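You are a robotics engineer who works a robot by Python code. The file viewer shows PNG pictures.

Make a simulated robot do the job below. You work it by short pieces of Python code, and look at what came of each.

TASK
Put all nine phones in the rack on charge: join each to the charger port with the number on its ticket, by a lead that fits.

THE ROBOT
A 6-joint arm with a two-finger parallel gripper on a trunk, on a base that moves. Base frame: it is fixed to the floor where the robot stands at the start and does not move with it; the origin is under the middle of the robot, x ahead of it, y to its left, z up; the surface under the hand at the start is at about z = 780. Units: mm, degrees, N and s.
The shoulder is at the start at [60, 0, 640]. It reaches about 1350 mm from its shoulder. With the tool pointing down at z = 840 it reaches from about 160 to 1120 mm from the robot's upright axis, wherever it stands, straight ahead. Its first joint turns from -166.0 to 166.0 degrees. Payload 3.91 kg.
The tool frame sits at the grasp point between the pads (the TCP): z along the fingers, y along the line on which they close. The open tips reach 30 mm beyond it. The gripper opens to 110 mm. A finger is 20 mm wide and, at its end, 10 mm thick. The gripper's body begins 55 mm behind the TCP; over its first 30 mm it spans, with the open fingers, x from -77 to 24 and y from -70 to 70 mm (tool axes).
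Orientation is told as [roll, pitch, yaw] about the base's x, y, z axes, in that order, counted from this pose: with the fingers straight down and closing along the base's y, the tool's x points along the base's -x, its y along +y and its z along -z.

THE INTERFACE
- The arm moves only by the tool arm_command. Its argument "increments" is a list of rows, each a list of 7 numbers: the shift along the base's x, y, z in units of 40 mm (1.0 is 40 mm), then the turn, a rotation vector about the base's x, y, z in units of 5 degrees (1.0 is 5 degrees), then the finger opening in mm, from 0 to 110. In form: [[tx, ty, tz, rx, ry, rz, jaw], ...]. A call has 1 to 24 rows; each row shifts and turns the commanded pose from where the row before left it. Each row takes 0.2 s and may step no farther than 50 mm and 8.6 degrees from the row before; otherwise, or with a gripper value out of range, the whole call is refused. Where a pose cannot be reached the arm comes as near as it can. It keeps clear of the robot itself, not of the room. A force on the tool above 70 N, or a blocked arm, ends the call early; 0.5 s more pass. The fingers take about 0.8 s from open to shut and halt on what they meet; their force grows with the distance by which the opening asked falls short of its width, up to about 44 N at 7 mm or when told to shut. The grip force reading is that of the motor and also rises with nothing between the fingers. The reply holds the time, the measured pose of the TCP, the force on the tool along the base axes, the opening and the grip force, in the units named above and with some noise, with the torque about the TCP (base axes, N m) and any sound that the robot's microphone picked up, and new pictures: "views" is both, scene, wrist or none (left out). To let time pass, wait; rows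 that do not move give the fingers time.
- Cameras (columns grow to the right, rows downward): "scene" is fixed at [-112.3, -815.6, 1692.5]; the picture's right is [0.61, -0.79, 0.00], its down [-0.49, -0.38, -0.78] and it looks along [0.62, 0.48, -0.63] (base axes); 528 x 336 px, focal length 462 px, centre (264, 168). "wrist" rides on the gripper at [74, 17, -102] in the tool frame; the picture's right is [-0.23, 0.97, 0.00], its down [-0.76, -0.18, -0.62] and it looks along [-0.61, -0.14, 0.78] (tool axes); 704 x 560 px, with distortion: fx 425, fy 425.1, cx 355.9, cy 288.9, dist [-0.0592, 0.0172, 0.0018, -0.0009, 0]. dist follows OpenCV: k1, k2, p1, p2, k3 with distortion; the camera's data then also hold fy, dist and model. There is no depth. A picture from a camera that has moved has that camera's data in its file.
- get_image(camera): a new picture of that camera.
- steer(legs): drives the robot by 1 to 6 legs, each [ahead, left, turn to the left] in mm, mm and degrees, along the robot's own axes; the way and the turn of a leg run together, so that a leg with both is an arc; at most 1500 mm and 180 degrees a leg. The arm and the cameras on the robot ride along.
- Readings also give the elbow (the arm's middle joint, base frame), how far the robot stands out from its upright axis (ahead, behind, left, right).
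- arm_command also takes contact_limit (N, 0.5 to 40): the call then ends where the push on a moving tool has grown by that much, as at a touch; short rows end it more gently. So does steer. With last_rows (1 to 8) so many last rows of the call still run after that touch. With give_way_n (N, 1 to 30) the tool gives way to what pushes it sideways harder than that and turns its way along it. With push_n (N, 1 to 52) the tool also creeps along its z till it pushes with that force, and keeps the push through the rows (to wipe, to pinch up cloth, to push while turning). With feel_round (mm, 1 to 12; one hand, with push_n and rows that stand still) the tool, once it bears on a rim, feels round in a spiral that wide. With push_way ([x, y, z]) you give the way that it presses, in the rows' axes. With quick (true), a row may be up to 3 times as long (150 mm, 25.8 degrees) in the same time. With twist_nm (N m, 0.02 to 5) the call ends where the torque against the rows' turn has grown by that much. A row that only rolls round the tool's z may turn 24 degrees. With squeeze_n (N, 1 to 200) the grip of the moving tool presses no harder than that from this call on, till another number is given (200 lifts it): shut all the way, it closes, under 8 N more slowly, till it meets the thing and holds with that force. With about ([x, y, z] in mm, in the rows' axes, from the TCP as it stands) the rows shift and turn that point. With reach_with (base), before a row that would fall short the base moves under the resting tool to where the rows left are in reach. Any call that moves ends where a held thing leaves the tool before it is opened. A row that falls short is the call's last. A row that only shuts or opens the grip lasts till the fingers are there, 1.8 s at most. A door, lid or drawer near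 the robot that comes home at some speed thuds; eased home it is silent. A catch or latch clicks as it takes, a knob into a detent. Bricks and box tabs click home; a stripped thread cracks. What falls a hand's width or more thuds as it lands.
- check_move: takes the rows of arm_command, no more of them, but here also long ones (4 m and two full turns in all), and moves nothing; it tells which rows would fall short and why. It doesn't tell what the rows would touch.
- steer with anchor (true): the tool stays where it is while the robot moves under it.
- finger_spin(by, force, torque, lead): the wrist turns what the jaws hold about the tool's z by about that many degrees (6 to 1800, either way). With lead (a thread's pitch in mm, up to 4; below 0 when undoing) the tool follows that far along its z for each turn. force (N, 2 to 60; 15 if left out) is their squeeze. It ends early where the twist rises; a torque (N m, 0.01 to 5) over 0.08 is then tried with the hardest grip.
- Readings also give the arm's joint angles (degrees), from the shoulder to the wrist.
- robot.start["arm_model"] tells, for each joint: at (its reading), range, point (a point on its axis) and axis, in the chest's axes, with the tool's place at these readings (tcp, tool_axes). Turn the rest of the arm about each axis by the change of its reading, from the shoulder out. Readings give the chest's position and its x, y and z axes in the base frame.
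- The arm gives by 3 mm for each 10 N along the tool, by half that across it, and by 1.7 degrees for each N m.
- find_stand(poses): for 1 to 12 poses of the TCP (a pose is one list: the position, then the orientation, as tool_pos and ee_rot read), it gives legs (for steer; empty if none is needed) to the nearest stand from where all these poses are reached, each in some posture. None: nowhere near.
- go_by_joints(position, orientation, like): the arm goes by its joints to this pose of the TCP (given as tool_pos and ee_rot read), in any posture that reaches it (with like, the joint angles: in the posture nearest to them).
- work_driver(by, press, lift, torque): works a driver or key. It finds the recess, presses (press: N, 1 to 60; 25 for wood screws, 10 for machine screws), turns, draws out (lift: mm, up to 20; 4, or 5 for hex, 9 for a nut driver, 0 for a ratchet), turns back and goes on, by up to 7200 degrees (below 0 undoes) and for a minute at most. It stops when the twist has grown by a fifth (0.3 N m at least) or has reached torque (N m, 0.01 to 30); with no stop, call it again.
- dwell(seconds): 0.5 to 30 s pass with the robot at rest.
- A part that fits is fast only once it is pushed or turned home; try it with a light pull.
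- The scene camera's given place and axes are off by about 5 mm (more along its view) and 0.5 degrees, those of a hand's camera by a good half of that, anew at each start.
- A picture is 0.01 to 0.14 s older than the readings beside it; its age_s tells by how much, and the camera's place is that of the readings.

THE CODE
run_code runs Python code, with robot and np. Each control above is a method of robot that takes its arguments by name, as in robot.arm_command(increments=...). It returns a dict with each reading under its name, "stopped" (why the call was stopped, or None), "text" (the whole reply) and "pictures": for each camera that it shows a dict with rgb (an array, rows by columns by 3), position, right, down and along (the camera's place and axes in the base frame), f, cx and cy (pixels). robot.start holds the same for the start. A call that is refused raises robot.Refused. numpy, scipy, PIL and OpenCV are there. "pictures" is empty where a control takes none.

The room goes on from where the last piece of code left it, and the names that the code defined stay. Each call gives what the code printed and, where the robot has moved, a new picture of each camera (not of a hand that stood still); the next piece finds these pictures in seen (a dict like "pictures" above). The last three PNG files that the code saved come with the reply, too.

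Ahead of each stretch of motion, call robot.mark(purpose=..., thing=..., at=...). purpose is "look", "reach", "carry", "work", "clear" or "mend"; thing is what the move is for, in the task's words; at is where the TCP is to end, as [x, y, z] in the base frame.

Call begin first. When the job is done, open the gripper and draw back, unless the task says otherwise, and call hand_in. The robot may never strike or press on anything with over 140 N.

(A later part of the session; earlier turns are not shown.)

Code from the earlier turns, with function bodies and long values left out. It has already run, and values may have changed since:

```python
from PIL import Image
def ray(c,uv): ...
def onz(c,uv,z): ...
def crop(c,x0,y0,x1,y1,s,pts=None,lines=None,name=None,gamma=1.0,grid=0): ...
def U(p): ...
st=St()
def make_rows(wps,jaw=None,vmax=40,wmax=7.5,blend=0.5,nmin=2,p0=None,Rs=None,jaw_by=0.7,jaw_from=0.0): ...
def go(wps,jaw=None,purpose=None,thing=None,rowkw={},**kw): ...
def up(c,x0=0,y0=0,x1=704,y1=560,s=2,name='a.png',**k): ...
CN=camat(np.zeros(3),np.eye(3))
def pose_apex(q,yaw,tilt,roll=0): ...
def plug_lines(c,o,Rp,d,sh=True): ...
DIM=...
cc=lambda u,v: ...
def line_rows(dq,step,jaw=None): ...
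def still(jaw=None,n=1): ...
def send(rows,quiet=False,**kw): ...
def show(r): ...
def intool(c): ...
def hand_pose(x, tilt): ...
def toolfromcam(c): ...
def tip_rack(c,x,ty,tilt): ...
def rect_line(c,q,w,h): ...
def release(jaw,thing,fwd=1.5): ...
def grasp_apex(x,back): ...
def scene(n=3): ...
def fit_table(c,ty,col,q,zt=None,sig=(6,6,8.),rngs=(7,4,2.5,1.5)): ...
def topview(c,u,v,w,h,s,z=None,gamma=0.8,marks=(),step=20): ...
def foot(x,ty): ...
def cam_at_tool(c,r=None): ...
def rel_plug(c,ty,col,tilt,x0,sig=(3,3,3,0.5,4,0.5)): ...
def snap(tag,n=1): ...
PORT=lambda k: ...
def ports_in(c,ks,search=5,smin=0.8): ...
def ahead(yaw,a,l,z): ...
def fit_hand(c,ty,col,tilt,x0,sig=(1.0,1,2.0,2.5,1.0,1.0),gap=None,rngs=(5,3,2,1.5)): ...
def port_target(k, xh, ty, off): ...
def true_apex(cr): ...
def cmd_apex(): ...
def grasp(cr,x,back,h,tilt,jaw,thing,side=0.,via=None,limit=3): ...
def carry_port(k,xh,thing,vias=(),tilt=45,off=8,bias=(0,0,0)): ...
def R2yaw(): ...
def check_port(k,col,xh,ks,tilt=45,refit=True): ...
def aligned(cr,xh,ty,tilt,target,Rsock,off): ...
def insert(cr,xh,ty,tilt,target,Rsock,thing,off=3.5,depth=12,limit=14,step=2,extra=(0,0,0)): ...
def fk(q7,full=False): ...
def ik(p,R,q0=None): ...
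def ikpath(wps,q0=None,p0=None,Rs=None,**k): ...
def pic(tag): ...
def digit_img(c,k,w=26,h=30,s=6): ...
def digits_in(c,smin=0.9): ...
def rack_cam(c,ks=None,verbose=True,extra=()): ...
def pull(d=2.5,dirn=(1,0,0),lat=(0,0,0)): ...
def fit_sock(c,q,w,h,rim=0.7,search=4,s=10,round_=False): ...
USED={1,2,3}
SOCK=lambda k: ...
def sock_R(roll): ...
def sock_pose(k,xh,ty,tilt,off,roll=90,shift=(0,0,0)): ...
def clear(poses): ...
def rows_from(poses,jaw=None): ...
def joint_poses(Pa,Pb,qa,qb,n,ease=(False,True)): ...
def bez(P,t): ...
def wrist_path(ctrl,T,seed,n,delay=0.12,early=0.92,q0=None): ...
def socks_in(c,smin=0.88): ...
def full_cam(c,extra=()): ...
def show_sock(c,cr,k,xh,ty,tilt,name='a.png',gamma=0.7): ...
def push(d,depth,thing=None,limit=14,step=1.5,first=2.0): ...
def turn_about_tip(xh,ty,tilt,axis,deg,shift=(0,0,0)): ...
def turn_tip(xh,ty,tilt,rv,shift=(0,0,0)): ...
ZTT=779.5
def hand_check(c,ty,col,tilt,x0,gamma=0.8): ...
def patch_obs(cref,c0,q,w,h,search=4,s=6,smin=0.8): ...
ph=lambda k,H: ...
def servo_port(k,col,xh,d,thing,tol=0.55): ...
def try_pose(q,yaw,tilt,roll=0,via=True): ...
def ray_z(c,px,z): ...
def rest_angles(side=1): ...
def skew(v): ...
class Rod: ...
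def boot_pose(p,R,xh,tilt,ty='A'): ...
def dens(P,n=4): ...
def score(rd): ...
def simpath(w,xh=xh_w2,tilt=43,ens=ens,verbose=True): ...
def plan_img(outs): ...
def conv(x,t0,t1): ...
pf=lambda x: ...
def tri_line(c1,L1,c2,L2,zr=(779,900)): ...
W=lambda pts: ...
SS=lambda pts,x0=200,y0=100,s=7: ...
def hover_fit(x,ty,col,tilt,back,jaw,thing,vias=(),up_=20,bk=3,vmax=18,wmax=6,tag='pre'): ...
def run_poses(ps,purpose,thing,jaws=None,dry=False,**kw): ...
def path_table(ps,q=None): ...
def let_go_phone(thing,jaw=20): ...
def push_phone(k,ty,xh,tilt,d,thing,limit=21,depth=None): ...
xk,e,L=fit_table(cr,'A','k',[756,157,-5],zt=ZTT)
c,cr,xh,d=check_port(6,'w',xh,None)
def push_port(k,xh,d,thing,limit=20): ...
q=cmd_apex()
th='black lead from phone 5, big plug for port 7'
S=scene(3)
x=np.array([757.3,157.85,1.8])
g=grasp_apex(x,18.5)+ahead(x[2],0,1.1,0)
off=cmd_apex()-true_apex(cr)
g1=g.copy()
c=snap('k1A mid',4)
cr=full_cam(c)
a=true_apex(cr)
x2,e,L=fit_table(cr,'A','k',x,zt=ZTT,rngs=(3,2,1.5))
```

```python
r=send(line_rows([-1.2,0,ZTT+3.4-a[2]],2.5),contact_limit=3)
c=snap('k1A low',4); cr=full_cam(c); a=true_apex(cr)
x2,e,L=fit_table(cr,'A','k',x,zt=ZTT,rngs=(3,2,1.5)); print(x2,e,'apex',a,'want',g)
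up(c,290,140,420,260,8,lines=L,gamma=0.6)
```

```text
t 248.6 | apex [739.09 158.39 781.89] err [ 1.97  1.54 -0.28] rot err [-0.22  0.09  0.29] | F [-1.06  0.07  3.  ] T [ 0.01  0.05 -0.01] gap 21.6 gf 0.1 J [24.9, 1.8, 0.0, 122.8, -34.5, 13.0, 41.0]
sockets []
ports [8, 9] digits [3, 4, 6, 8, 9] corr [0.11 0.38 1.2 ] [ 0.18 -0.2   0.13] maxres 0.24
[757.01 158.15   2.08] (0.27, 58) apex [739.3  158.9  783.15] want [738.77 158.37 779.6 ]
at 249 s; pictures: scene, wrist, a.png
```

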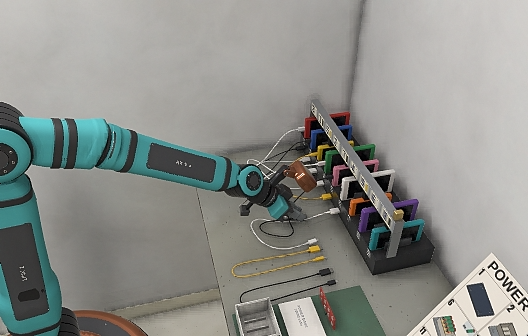

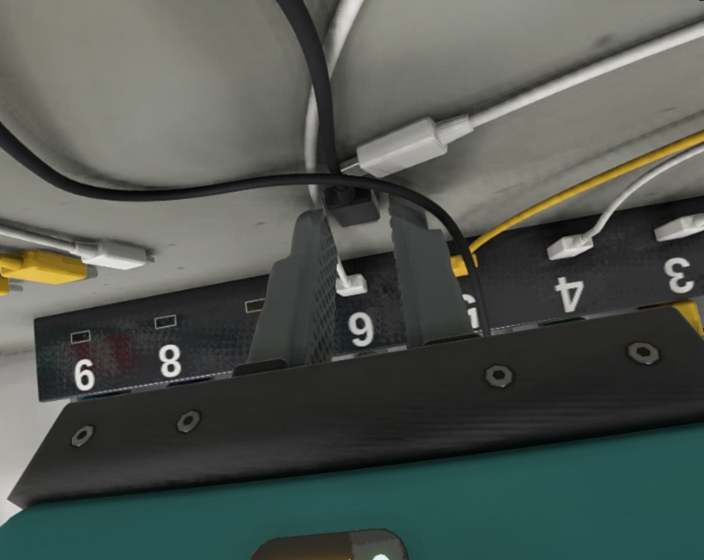

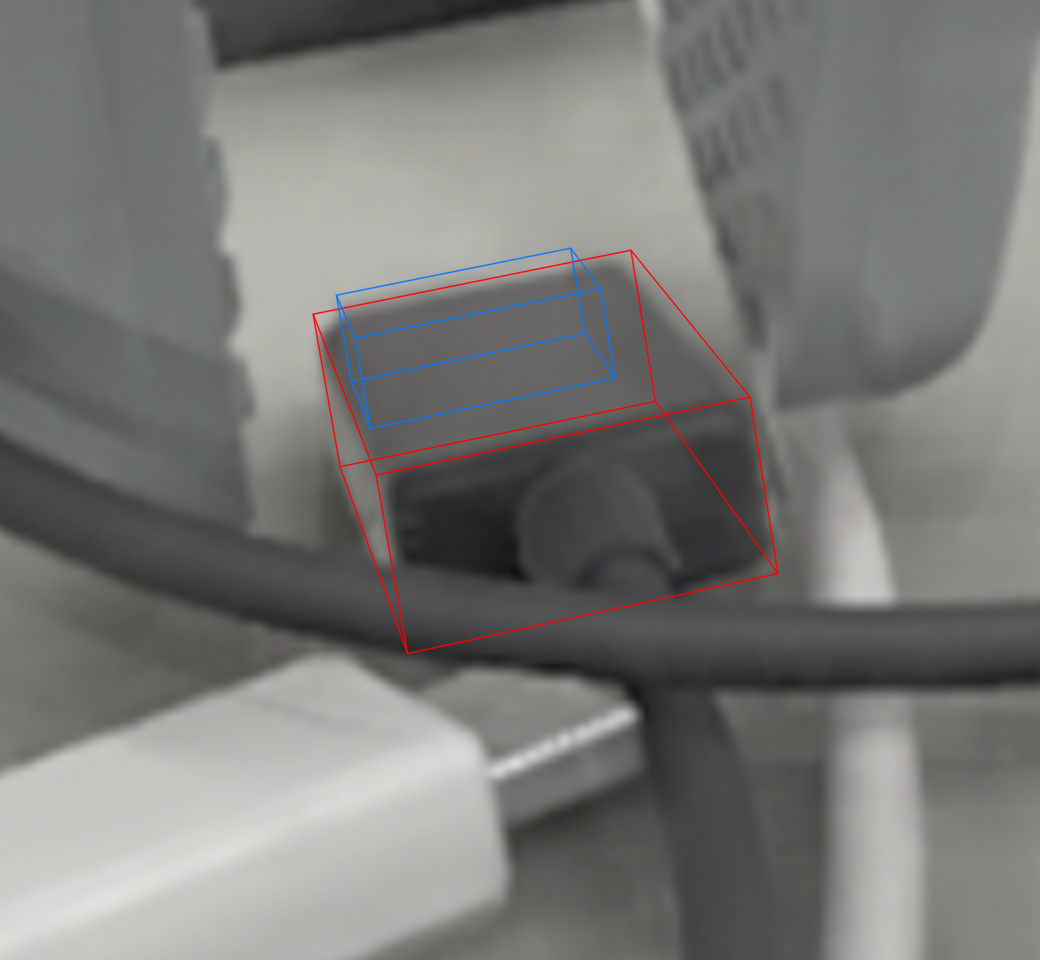

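```python
r=send(still(0,2)); c=snap('k1A grip',4); xh=hand_check(c,'A','k',45,[17.9,0,0.4,0,0,0],gamma=0.6)
Image.open('a.png').save('grip.png')
if abs(r['finger_gap']-14.5)<0.5:
    r=carry_port(7,xh,th,vias=[pose_apex([758,148,808],1,45),pose_apex([780,105,806],0,45)],bias=(0,-1,0))
    c,cr,xh,d=check_port(7,'k',xh,None)
    S=scene(3); crop(S,200,140,360,300,7,name='s3.png');
```

```text
t 249.4 | apex [739.29 158.29 781.89] err [ 2.17  1.44 -0.28] rot err [-0.22  0.09  0.29] | F [ 1.18 -0.73  1.7 ] T [-0.02 -0.02 -0.03] gap 14.5 gf 44.2 J [24.8, 1.8, 0.0, 122.7, -34.7, 13.1, 41.3]
    mean force: [0.1, -0.43, 1.86]
hand [17.91  0.12  0.24  3.99  1.14  0.3 ] (0.24, 46)
t 251.9 | apex [821.89  78.09 798.27] err [ 1.59 -0.16  0.25] rot err [0.07 0.2  0.07] | F [-0.48 -0.86 -0.2 ] T [-0.02 -0.01 -0.02] gap 14.5 gf 43.9 J [33.3, 7.4, 0.0, 114.1, -12.0, 13.8, 14.6]
ports [8] digits [6, 8, 9] corr [0.77 1.63 0.81] [ 0.11 -0.07  0.1 ] maxres 0.25
hand [17.91  0.31 -0.01  3.93  1.07  0.08] (0.1, 22)
to go [ 5.72 -1.   -1.29]
at 252 s; pictures: scene, wrist, grip.png, a.png, s3.png
```

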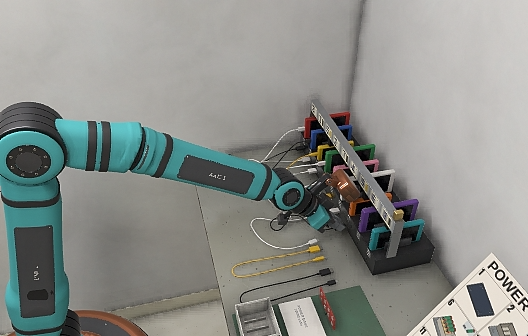

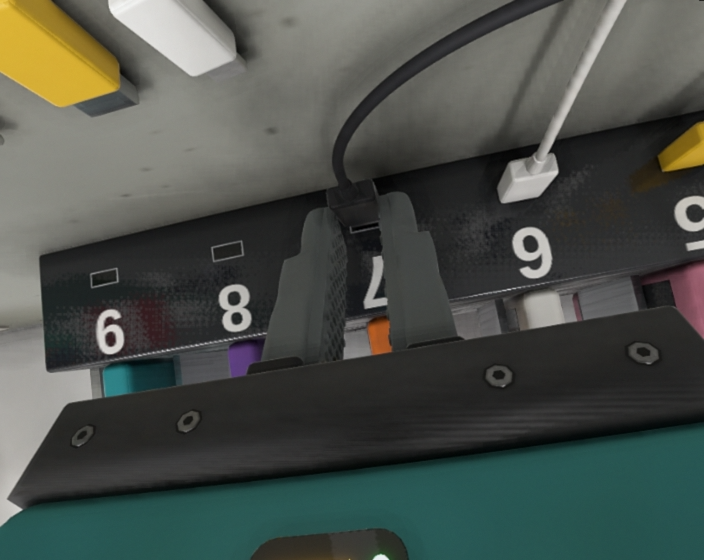

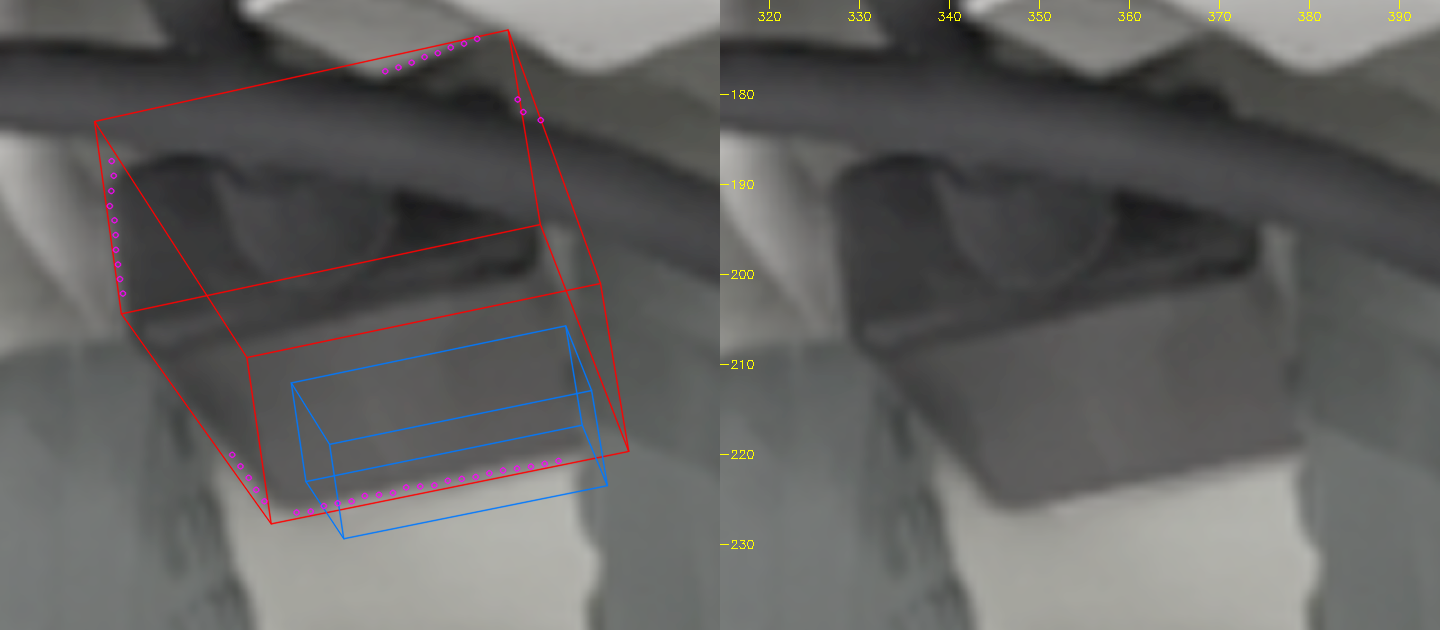

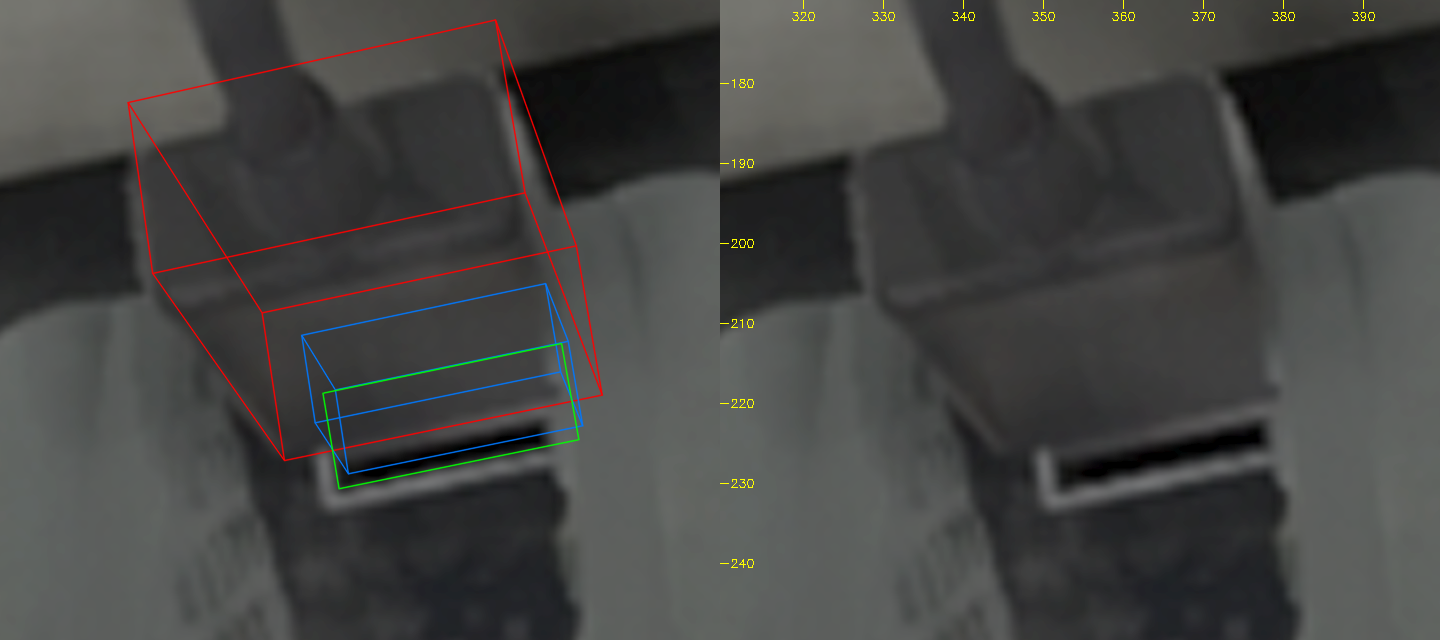

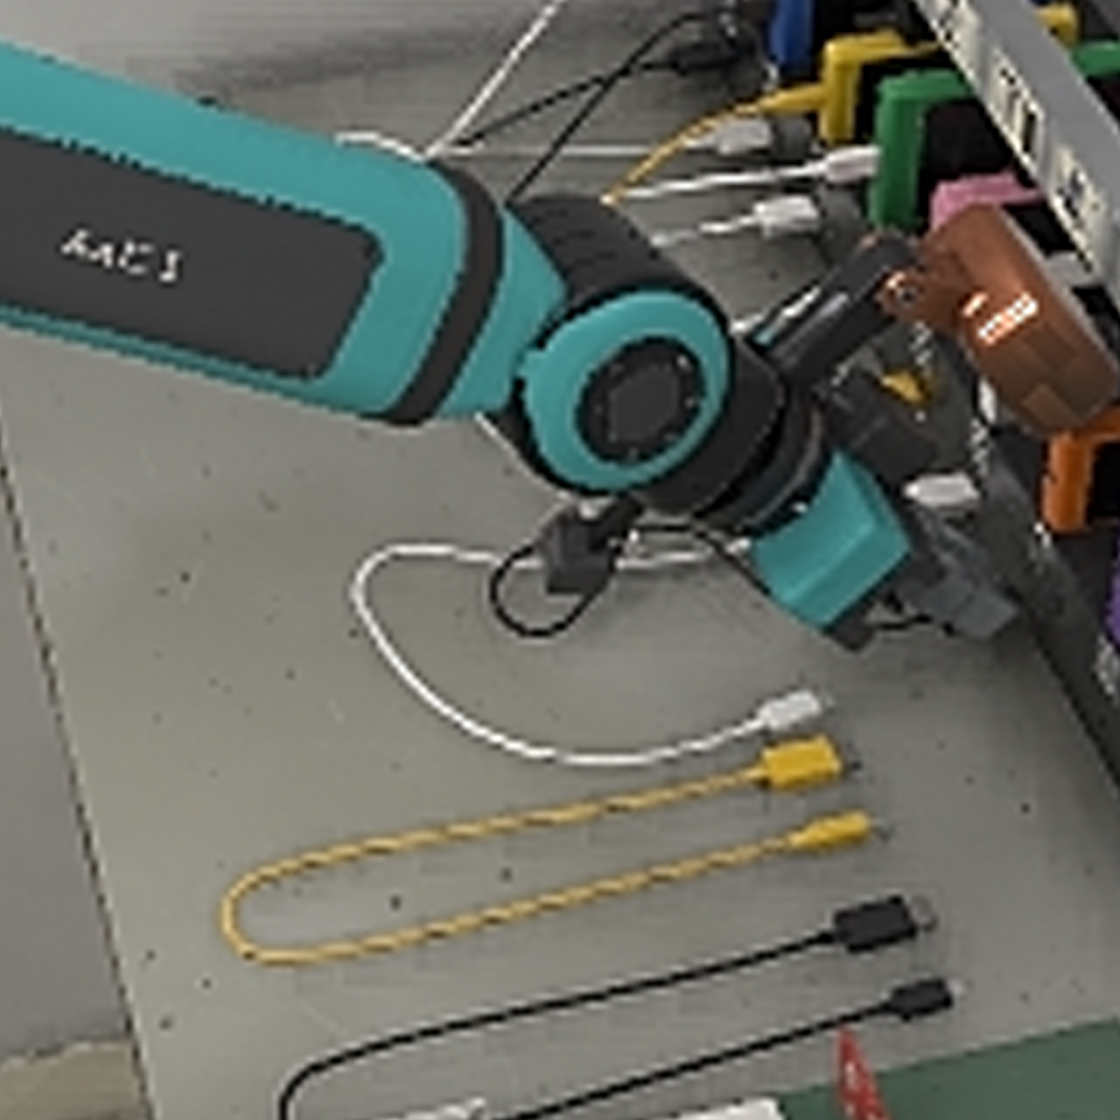

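```python
xh,e,E=fit_hand(c,'A','k',45,[17.9,0.1,0.1,-0.3,0.5,0],sig=(0.2,0.4,0.6,0.7,0.6,0.6),rngs=(1.5,1.5,1.2)); print(xh,e)
tip,Rt=tip_rack(cr,xh,'A',45); d=PORT(7)-tip; print(d,Rt[:,0])
Image.fromarray(crop(c,310,170,400,250,10,lines=plug_lines(CN,*hand_pose(xh,45),DIM['A'])+[(rect_line(cr,PORT(7),12.7,5.2),(0,255,0))],pts=[e[4] for e in E],gamma=0.6)).save('fit.png')
```

```text
[17.9   0.09 -0.11 -0.46  0.54 -0.08] (0.08, 33)
[ 5.71 -0.71 -0.56] [ 1.    0.01 -0.01]
at 252 s; pictures: fit.png
```

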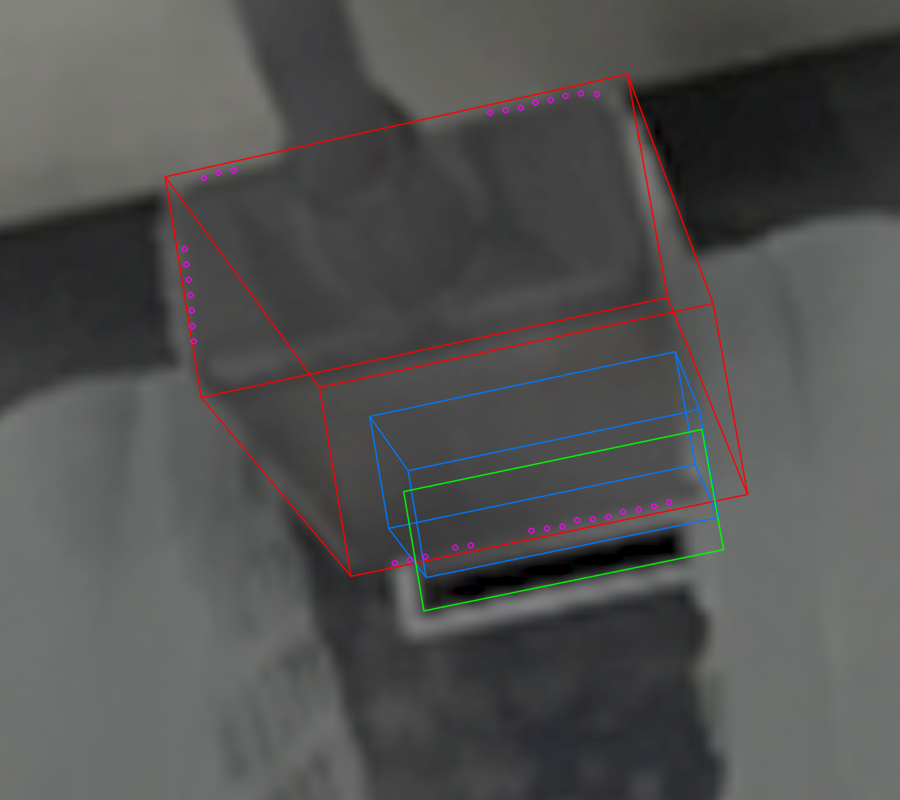

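```python
ok,c,cr=push_port(7,xh,[5.7,-0.6,-0.55],'big black plug into port 7')
```

```text
t 255.2 | apex [834.18  77.53 797.85] err [-0.   -0.14  0.5 ] rot err [ 0.29  0.7  -0.02] | F [-4.   -0.02  3.  ] T [ 0.    0.06 -0.03] gap 14.5 gf 44.3 J [33.4, 8.7, 0.0, 112.4, -10.5, 14.7, 13.3]
    heard: snap | stopped in row 12: the force on the tool changed by as much as was asked; the commanded pose now lies on the row's line, as far along as the tool got
moved [12.3  -0.56 -0.42]
ports [] digits [6, 8, 9] corr [1.88 1.83 0.95] [ 0.11 -0.03  0.13] maxres 0.11
snap to go [-7.67 -0.32 -0.02]
t 255.9 | apex [834.77  77.99 797.19] err [ 2.9   0.61 -0.6 ] rot err [-0.14 -0.3  -0.14] | F [ 5.88 -0.81  2.3 ] T [-0.01 -0.25 -0.07] gap 14.5 gf 43.3 J [33.3, 8.5, 0.0, 112.9, -13.2, 13.5, 15.9]
    mean force: [3.11, -3.06, 2.59]
pull moved [ 0.59  0.46 -0.66]
held True
at 256 s; pictures: scene, wrist
```

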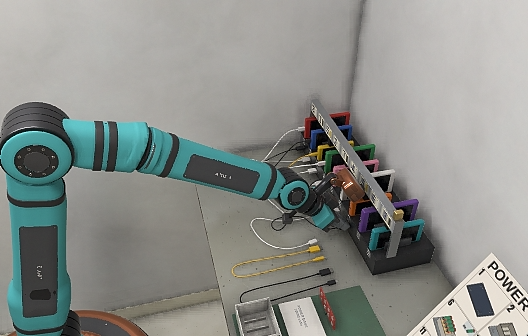

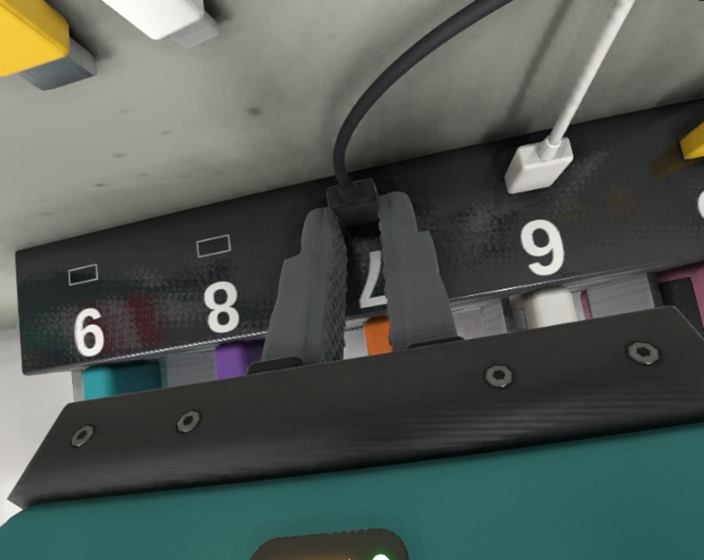

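```python
USED.add(7)
release(19,'big black plug in port 7',fwd=2)
q=cmd_apex(); th='white lead from port 4, small plug for phone 6'
w=[pose_apex(q+[-16,0,18],0,45),pose_apex([775,115,865],-15,42),pose_apex([712,178,862],-52,36)]
rows,ps=make_rows(w,vmax=22,wmax=6,blend=0.9)
r=run_poses(ps,'reach',th)
c=snap('w2s high',4); cr=full_cam(c); up(c,s=2)
S=scene(3); crop(S,200,140,360,300,7,name='s3.png');
```

```text
max step 21.0 5.7 13
max u, max v, min z: {'body': (793, 275, 853), 'brown': (863, 208, 920), 'cam': (699, 324, 829), 'block': (806, 225, 891), 'fing': (843, 230, 803), 'wrist': (752, 333, 894)}
t 260.0 | apex [712.57 178.43 862.57] err [0.6  0.51 0.55] rot err [-0.18  0.07  0.08] | F [-1.04 -0.29 -0.1 ] T [-0.02 -0.01  0.01] gap 18.7 gf 0.0 J [14.5, 5.9, 0.0, 106.3, -39.4, 63.2, 91.5]
sockets []
ports [] digits [] corr [0. 0. 0.] [0. 0. 0.] maxres 0.0
at 260 s; pictures: scene, wrist, a.png, s3.png
```

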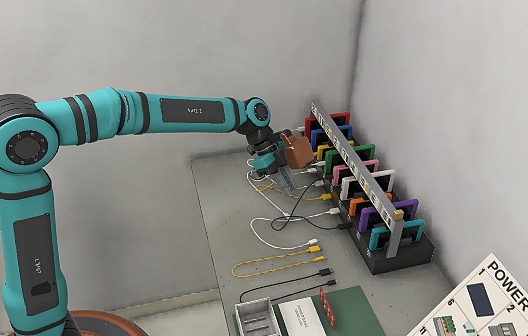

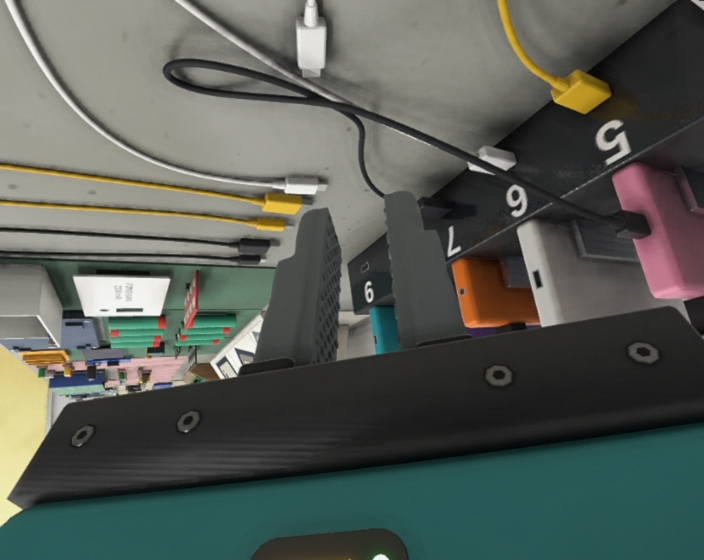

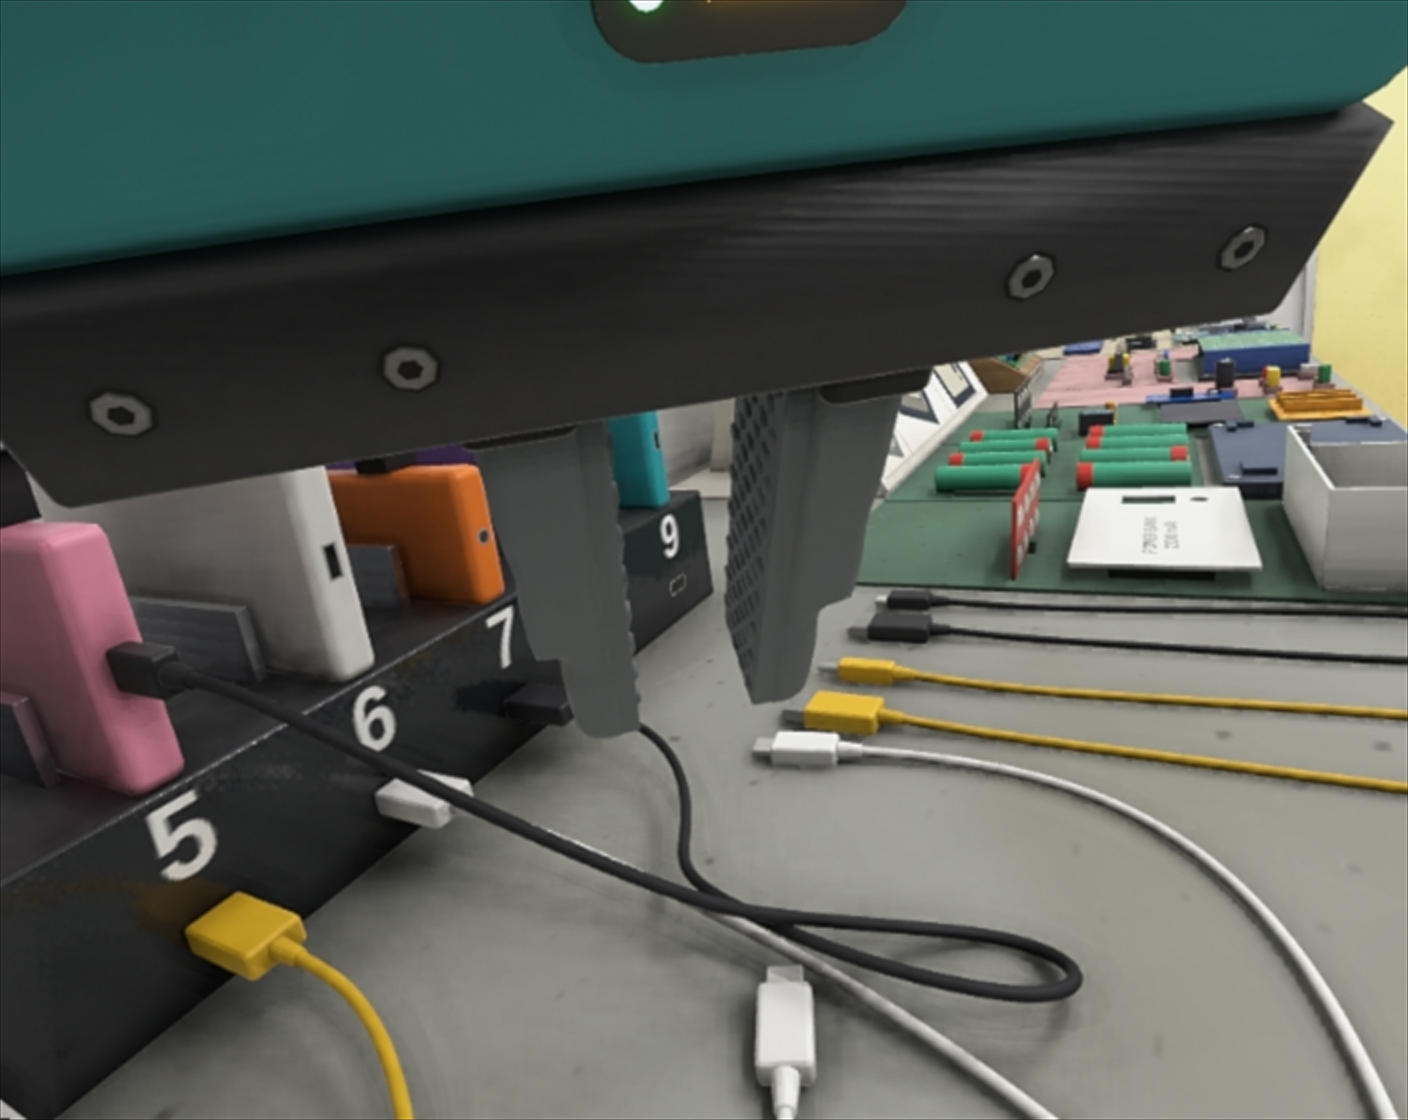

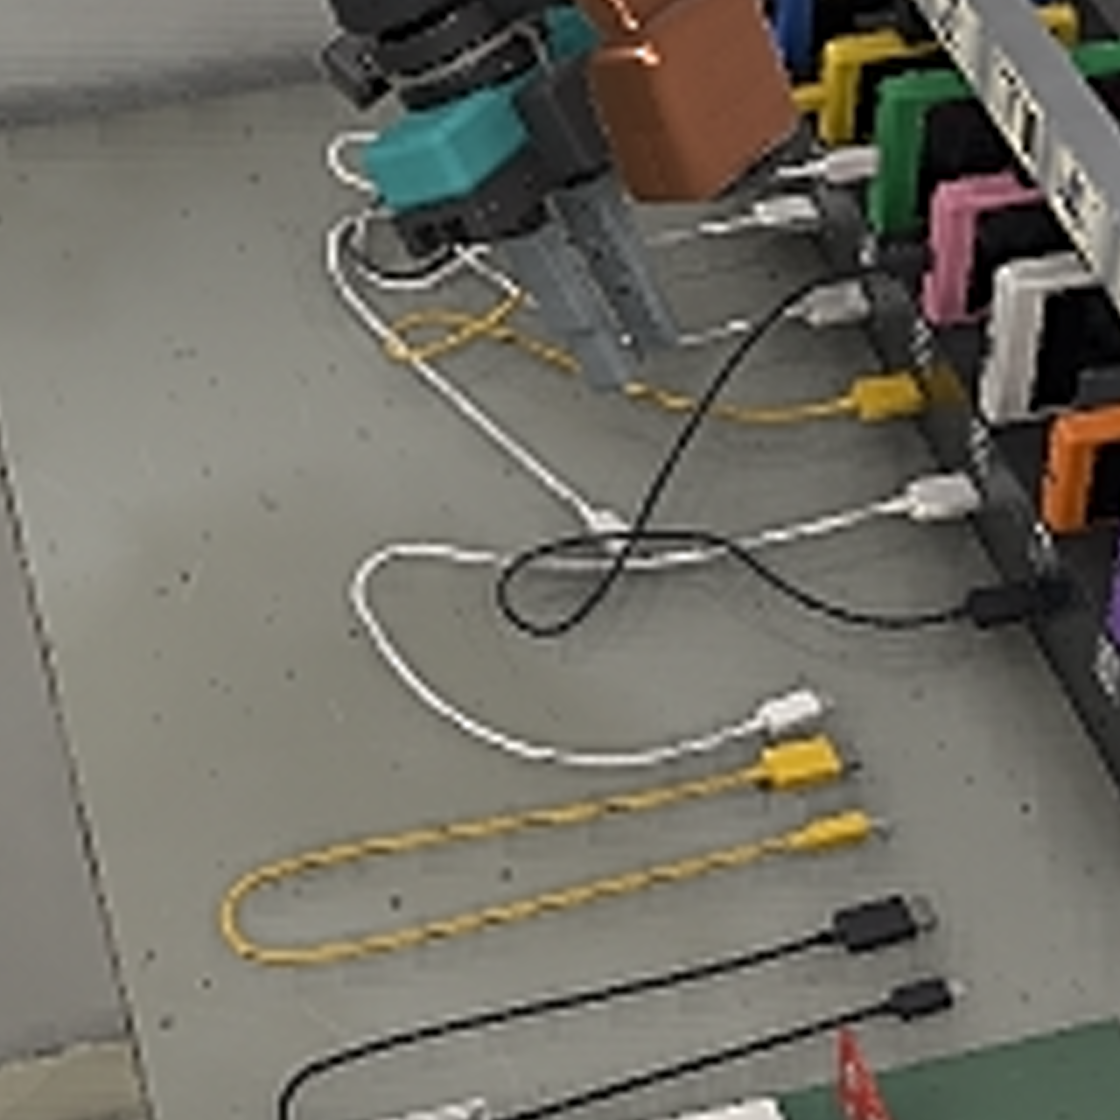

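```python
p0=U(onz(cr,W([(784,980)])[0],ZTT+6.5)[0]); print(p0)
x,e,L=fit_table(cr,'C','w',[p0[0],p0[1],-66],zt=ZTT); print(x,e)
ks=tri_line(cr,W([(200,680),(300,722),(450,795),(600,865),(740,912),(850,922),(980,935),(1070,970)]),S,SS([(880,272),(830,285),(780,315),(730,370),(680,450),(645,515),(620,570),(590,615),(550,633),(515,620),(500,590)],200,140),zr=(779,875)); print(ks)
ka_=tri_line(cr,W([(680,780),(688,870),(740,908),(800,935),(900,972),(1010,993)]),S,SS([(960,612),(900,622),(820,605),(760,565),(720,542),(660,535),(590,537),(540,550),(505,580)],200,140),zr=(779,830)); print(ka_)
Image.fromarray(topview(cr,720,170,200,170,5,marks=[foot(x,'C'),ks[:,:2],ka_[:,:2]])).save('tv.png')
Image.fromarray(np.hstack([up(c,0,230,240,340,4,name='x.png'),crop(S,220,262,380,335,6,grid=10)[:440].copy() if 0 else np.zeros((440,1,3),np.uint8)])).save('clut.png')
crop(S,220,262,380,336,8,grid=10,name='clut2.png');
```

```text
[713.56 156.6  786.  ]
[713.43 156.75 -68.34] (0.19, 77)
[[819.17 200.45 869.     0.15]
 [792.62 197.85 861.5    0.23]
 [765.81 188.43 844.     0.08]
 [743.03 174.79 823.     0.1 ]
 [721.42 157.99 803.5    0.14]
 [703.58 139.6  790.5    0.1 ]
 [677.31 125.46 782.     0.17]
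 [656.58 139.94 791.     0.03]]
[[763.36 109.39 799.5    0.07]
 [744.31 141.16 796.5    0.09]
 [726.2  149.53 796.5    0.1 ]
 [709.81 153.72 797.     0.14]
 [687.3  156.13 796.     0.07]
 [666.68 151.24 792.5    0.09]]
at 260 s; pictures: x.png, clut.png, clut2.png
```

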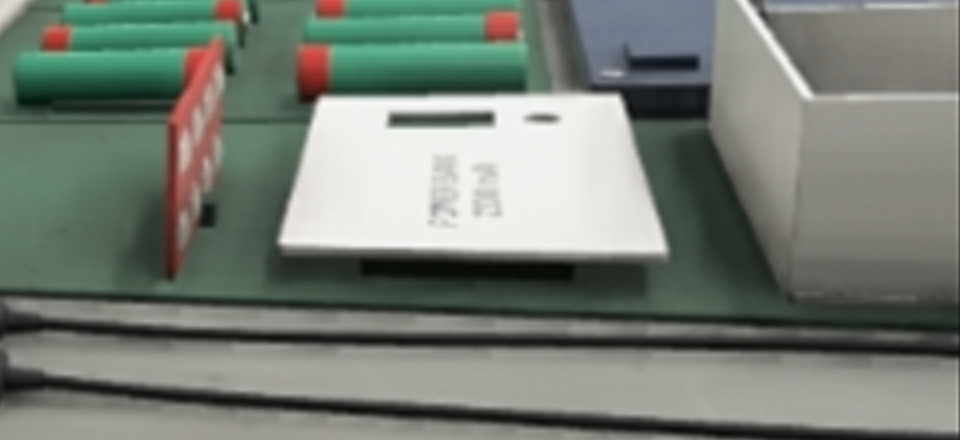

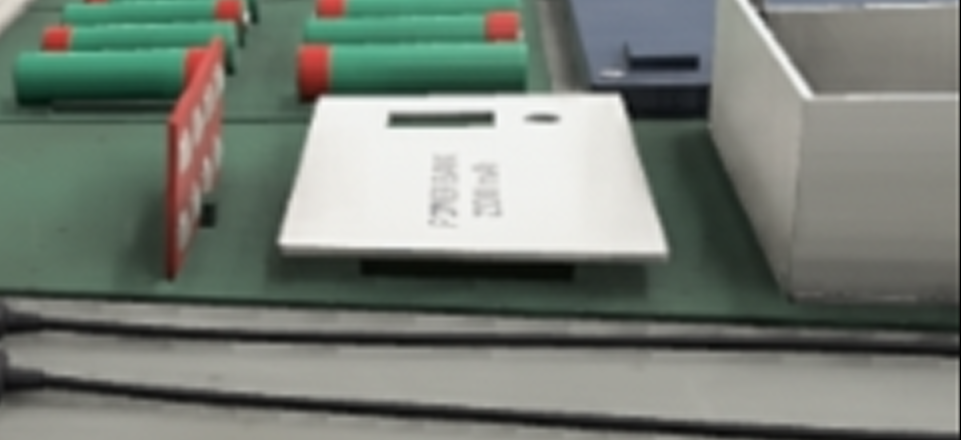

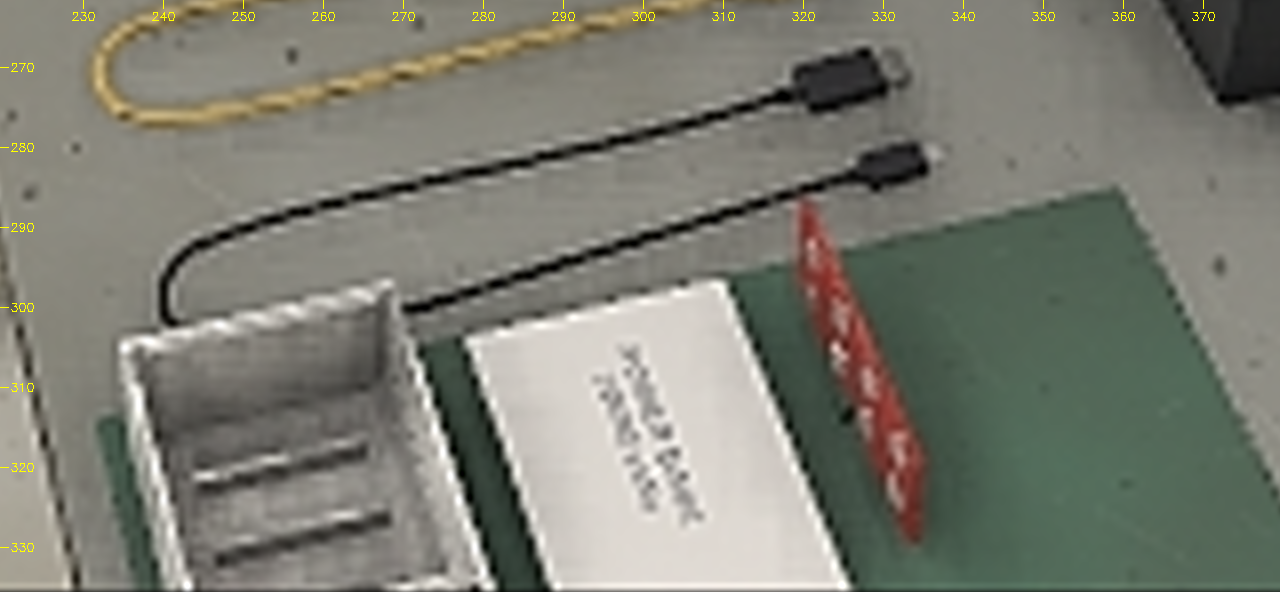

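```python
def tri2(c1,p1,c2,p2):
    a=np.array(c1['position']);b=np.array(c2['position']);d1=ray(c1,p1)[0];d2=ray(c2,p2)[0]
    t=np.linalg.lstsq(np.c_[d1,-d2],b-a,rcond=None)[0]; A_,B_=a+t[0]*d1,b+t[1]*d2; return U((A_+B_)/2).round(1),np.linalg.norm(A_-B_).round(1)
for nm,p1,p2 in (('sign near',(196.3,310),(320.2,286.5)),('sign far',(184.5,330.3),(335,319)),('bin',(37.5,315.5),(268.5,297)),('plate',(169.5,278.8),(310.3,297))): print(nm,tri2(cr,p1,S,p2))
print('sign foot',U(onz(cr,(196.3,270),ZTT+1)[0]),'bin foot',U(onz(cr,(42,265),ZTT+1)[0]))
x_w2=x.copy()
c,cr,x=hover_fit(x_w2,'C','w',54,16,18,th,vias=[pose_apex(grasp_apex(x_w2,16)+ahead(-68,-20,0,50),-64,48)],up_=17,bk=10,vmax=14,wmax=5)
```

```text
sign near (array([ 701.5, -111.6,  823. ]), np.float64(0.4))
sign far (array([ 701.5, -200.3,  822.5]), np.float64(1.8))
bin (array([ 577.9, -110.7,  826.7]), np.float64(0.9))
plate (array([ 678.7, -112.7,  792.7]), np.float64(0.8))
sign foot [ 703.4  -119.45  780.5 ] bin foot [ 577.29 -118.87  780.5 ]
max step 12.5 4.6 8
max u, max v, min z: {'body': (738, 302, 837), 'brown': (771, 250, 914), 'cam': (682, 358, 799), 'block': (719, 264, 878), 'fing': (736, 254, 798), 'wrist': (700, 405, 866)}
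t 262.2 | apex [705.74 182.05 798.41] err [1.84 1.16 0.38] rot err [-0.05 -0.15  0.01] | F [0.36 0.02 0.7 ] T [ 0.01  0.02 -0.01] gap 18.7 gf 0.0 J [8.9, 13.2, 0.0, 109.7, -56.0, 75.9, 121.0]
sockets []
ports [] digits [] corr [0. 0. 0.] [0. 0. 0.] maxres 0.0
plug [714.53 156.39 -67.36] (0.33, 50) apex [705.74 182.05 798.41] cmd [703.83 180.91 798.  ]
at 262 s; pictures: scene, wrist, a.png
```

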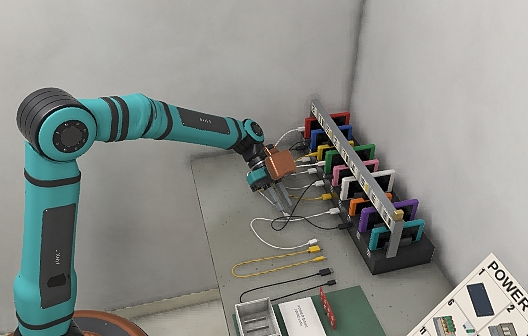

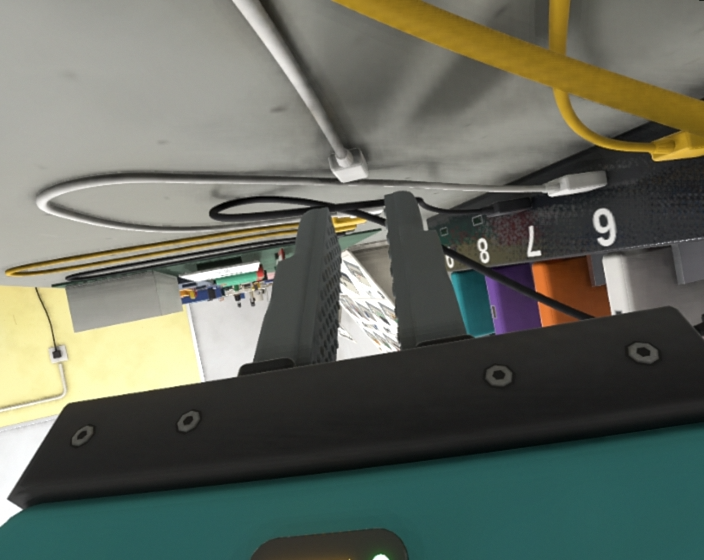

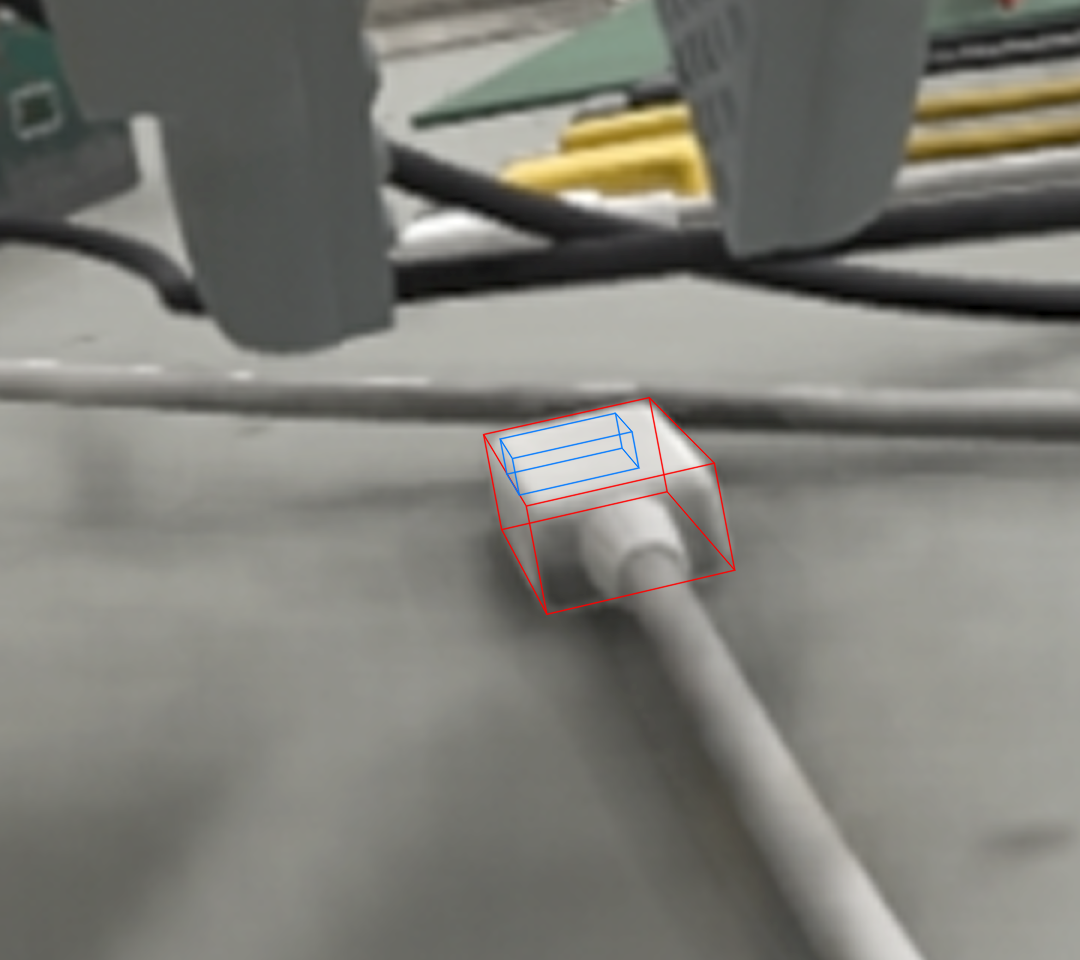

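```python
x=np.array([714.3,156.9,-68.0])
g=grasp_apex(x,16.3); g[2]=ZTT+1.5; g=g+cmd_apex()-true_apex(cr)
r=go([pose_apex(g+ahead(x[2],-3,0,8),x[2],54),pose_apex(g,x[2],54)],jaw=18,purpose='reach',thing=th,rowkw=dict(vmax=5,wmax=2.5,blend=0.5),contact_limit=3)
c=snap('w2s low',3); cr=full_cam(c); a=true_apex(cr)
x2,e,L=fit_table(cr,'C','w',x,zt=ZTT,sig=(2,2,2),rngs=(3,2,1.5)); print(x2,e,'apex',a,'want',grasp_apex(x,16.3))
up(c,290,150,420,260,8,lines=L,gamma=0.8)
```

```text
t 264.0 | apex [707.12 170.6  781.34] err [ 0.75 -0.35  0.78] rot err [ 0.14 -0.07  0.16] | F [ 0.94  0.09 -0.5 ] T [-0.03  0.   -0.02] gap 18.7 gf 0.1 J [9.8, 13.7, 0.0, 111.1, -56.9, 73.9, 121.9]
sockets []
ports [] digits [] corr [0. 0. 0.] [0. 0. 0.] maxres 0.0
[715.57 153.91 -69.85] (0.21, 31) apex [707.12 170.6  781.34] want [708.19 172.01 779.6 ]
at 264 s; pictures: scene, wrist, a.png
```

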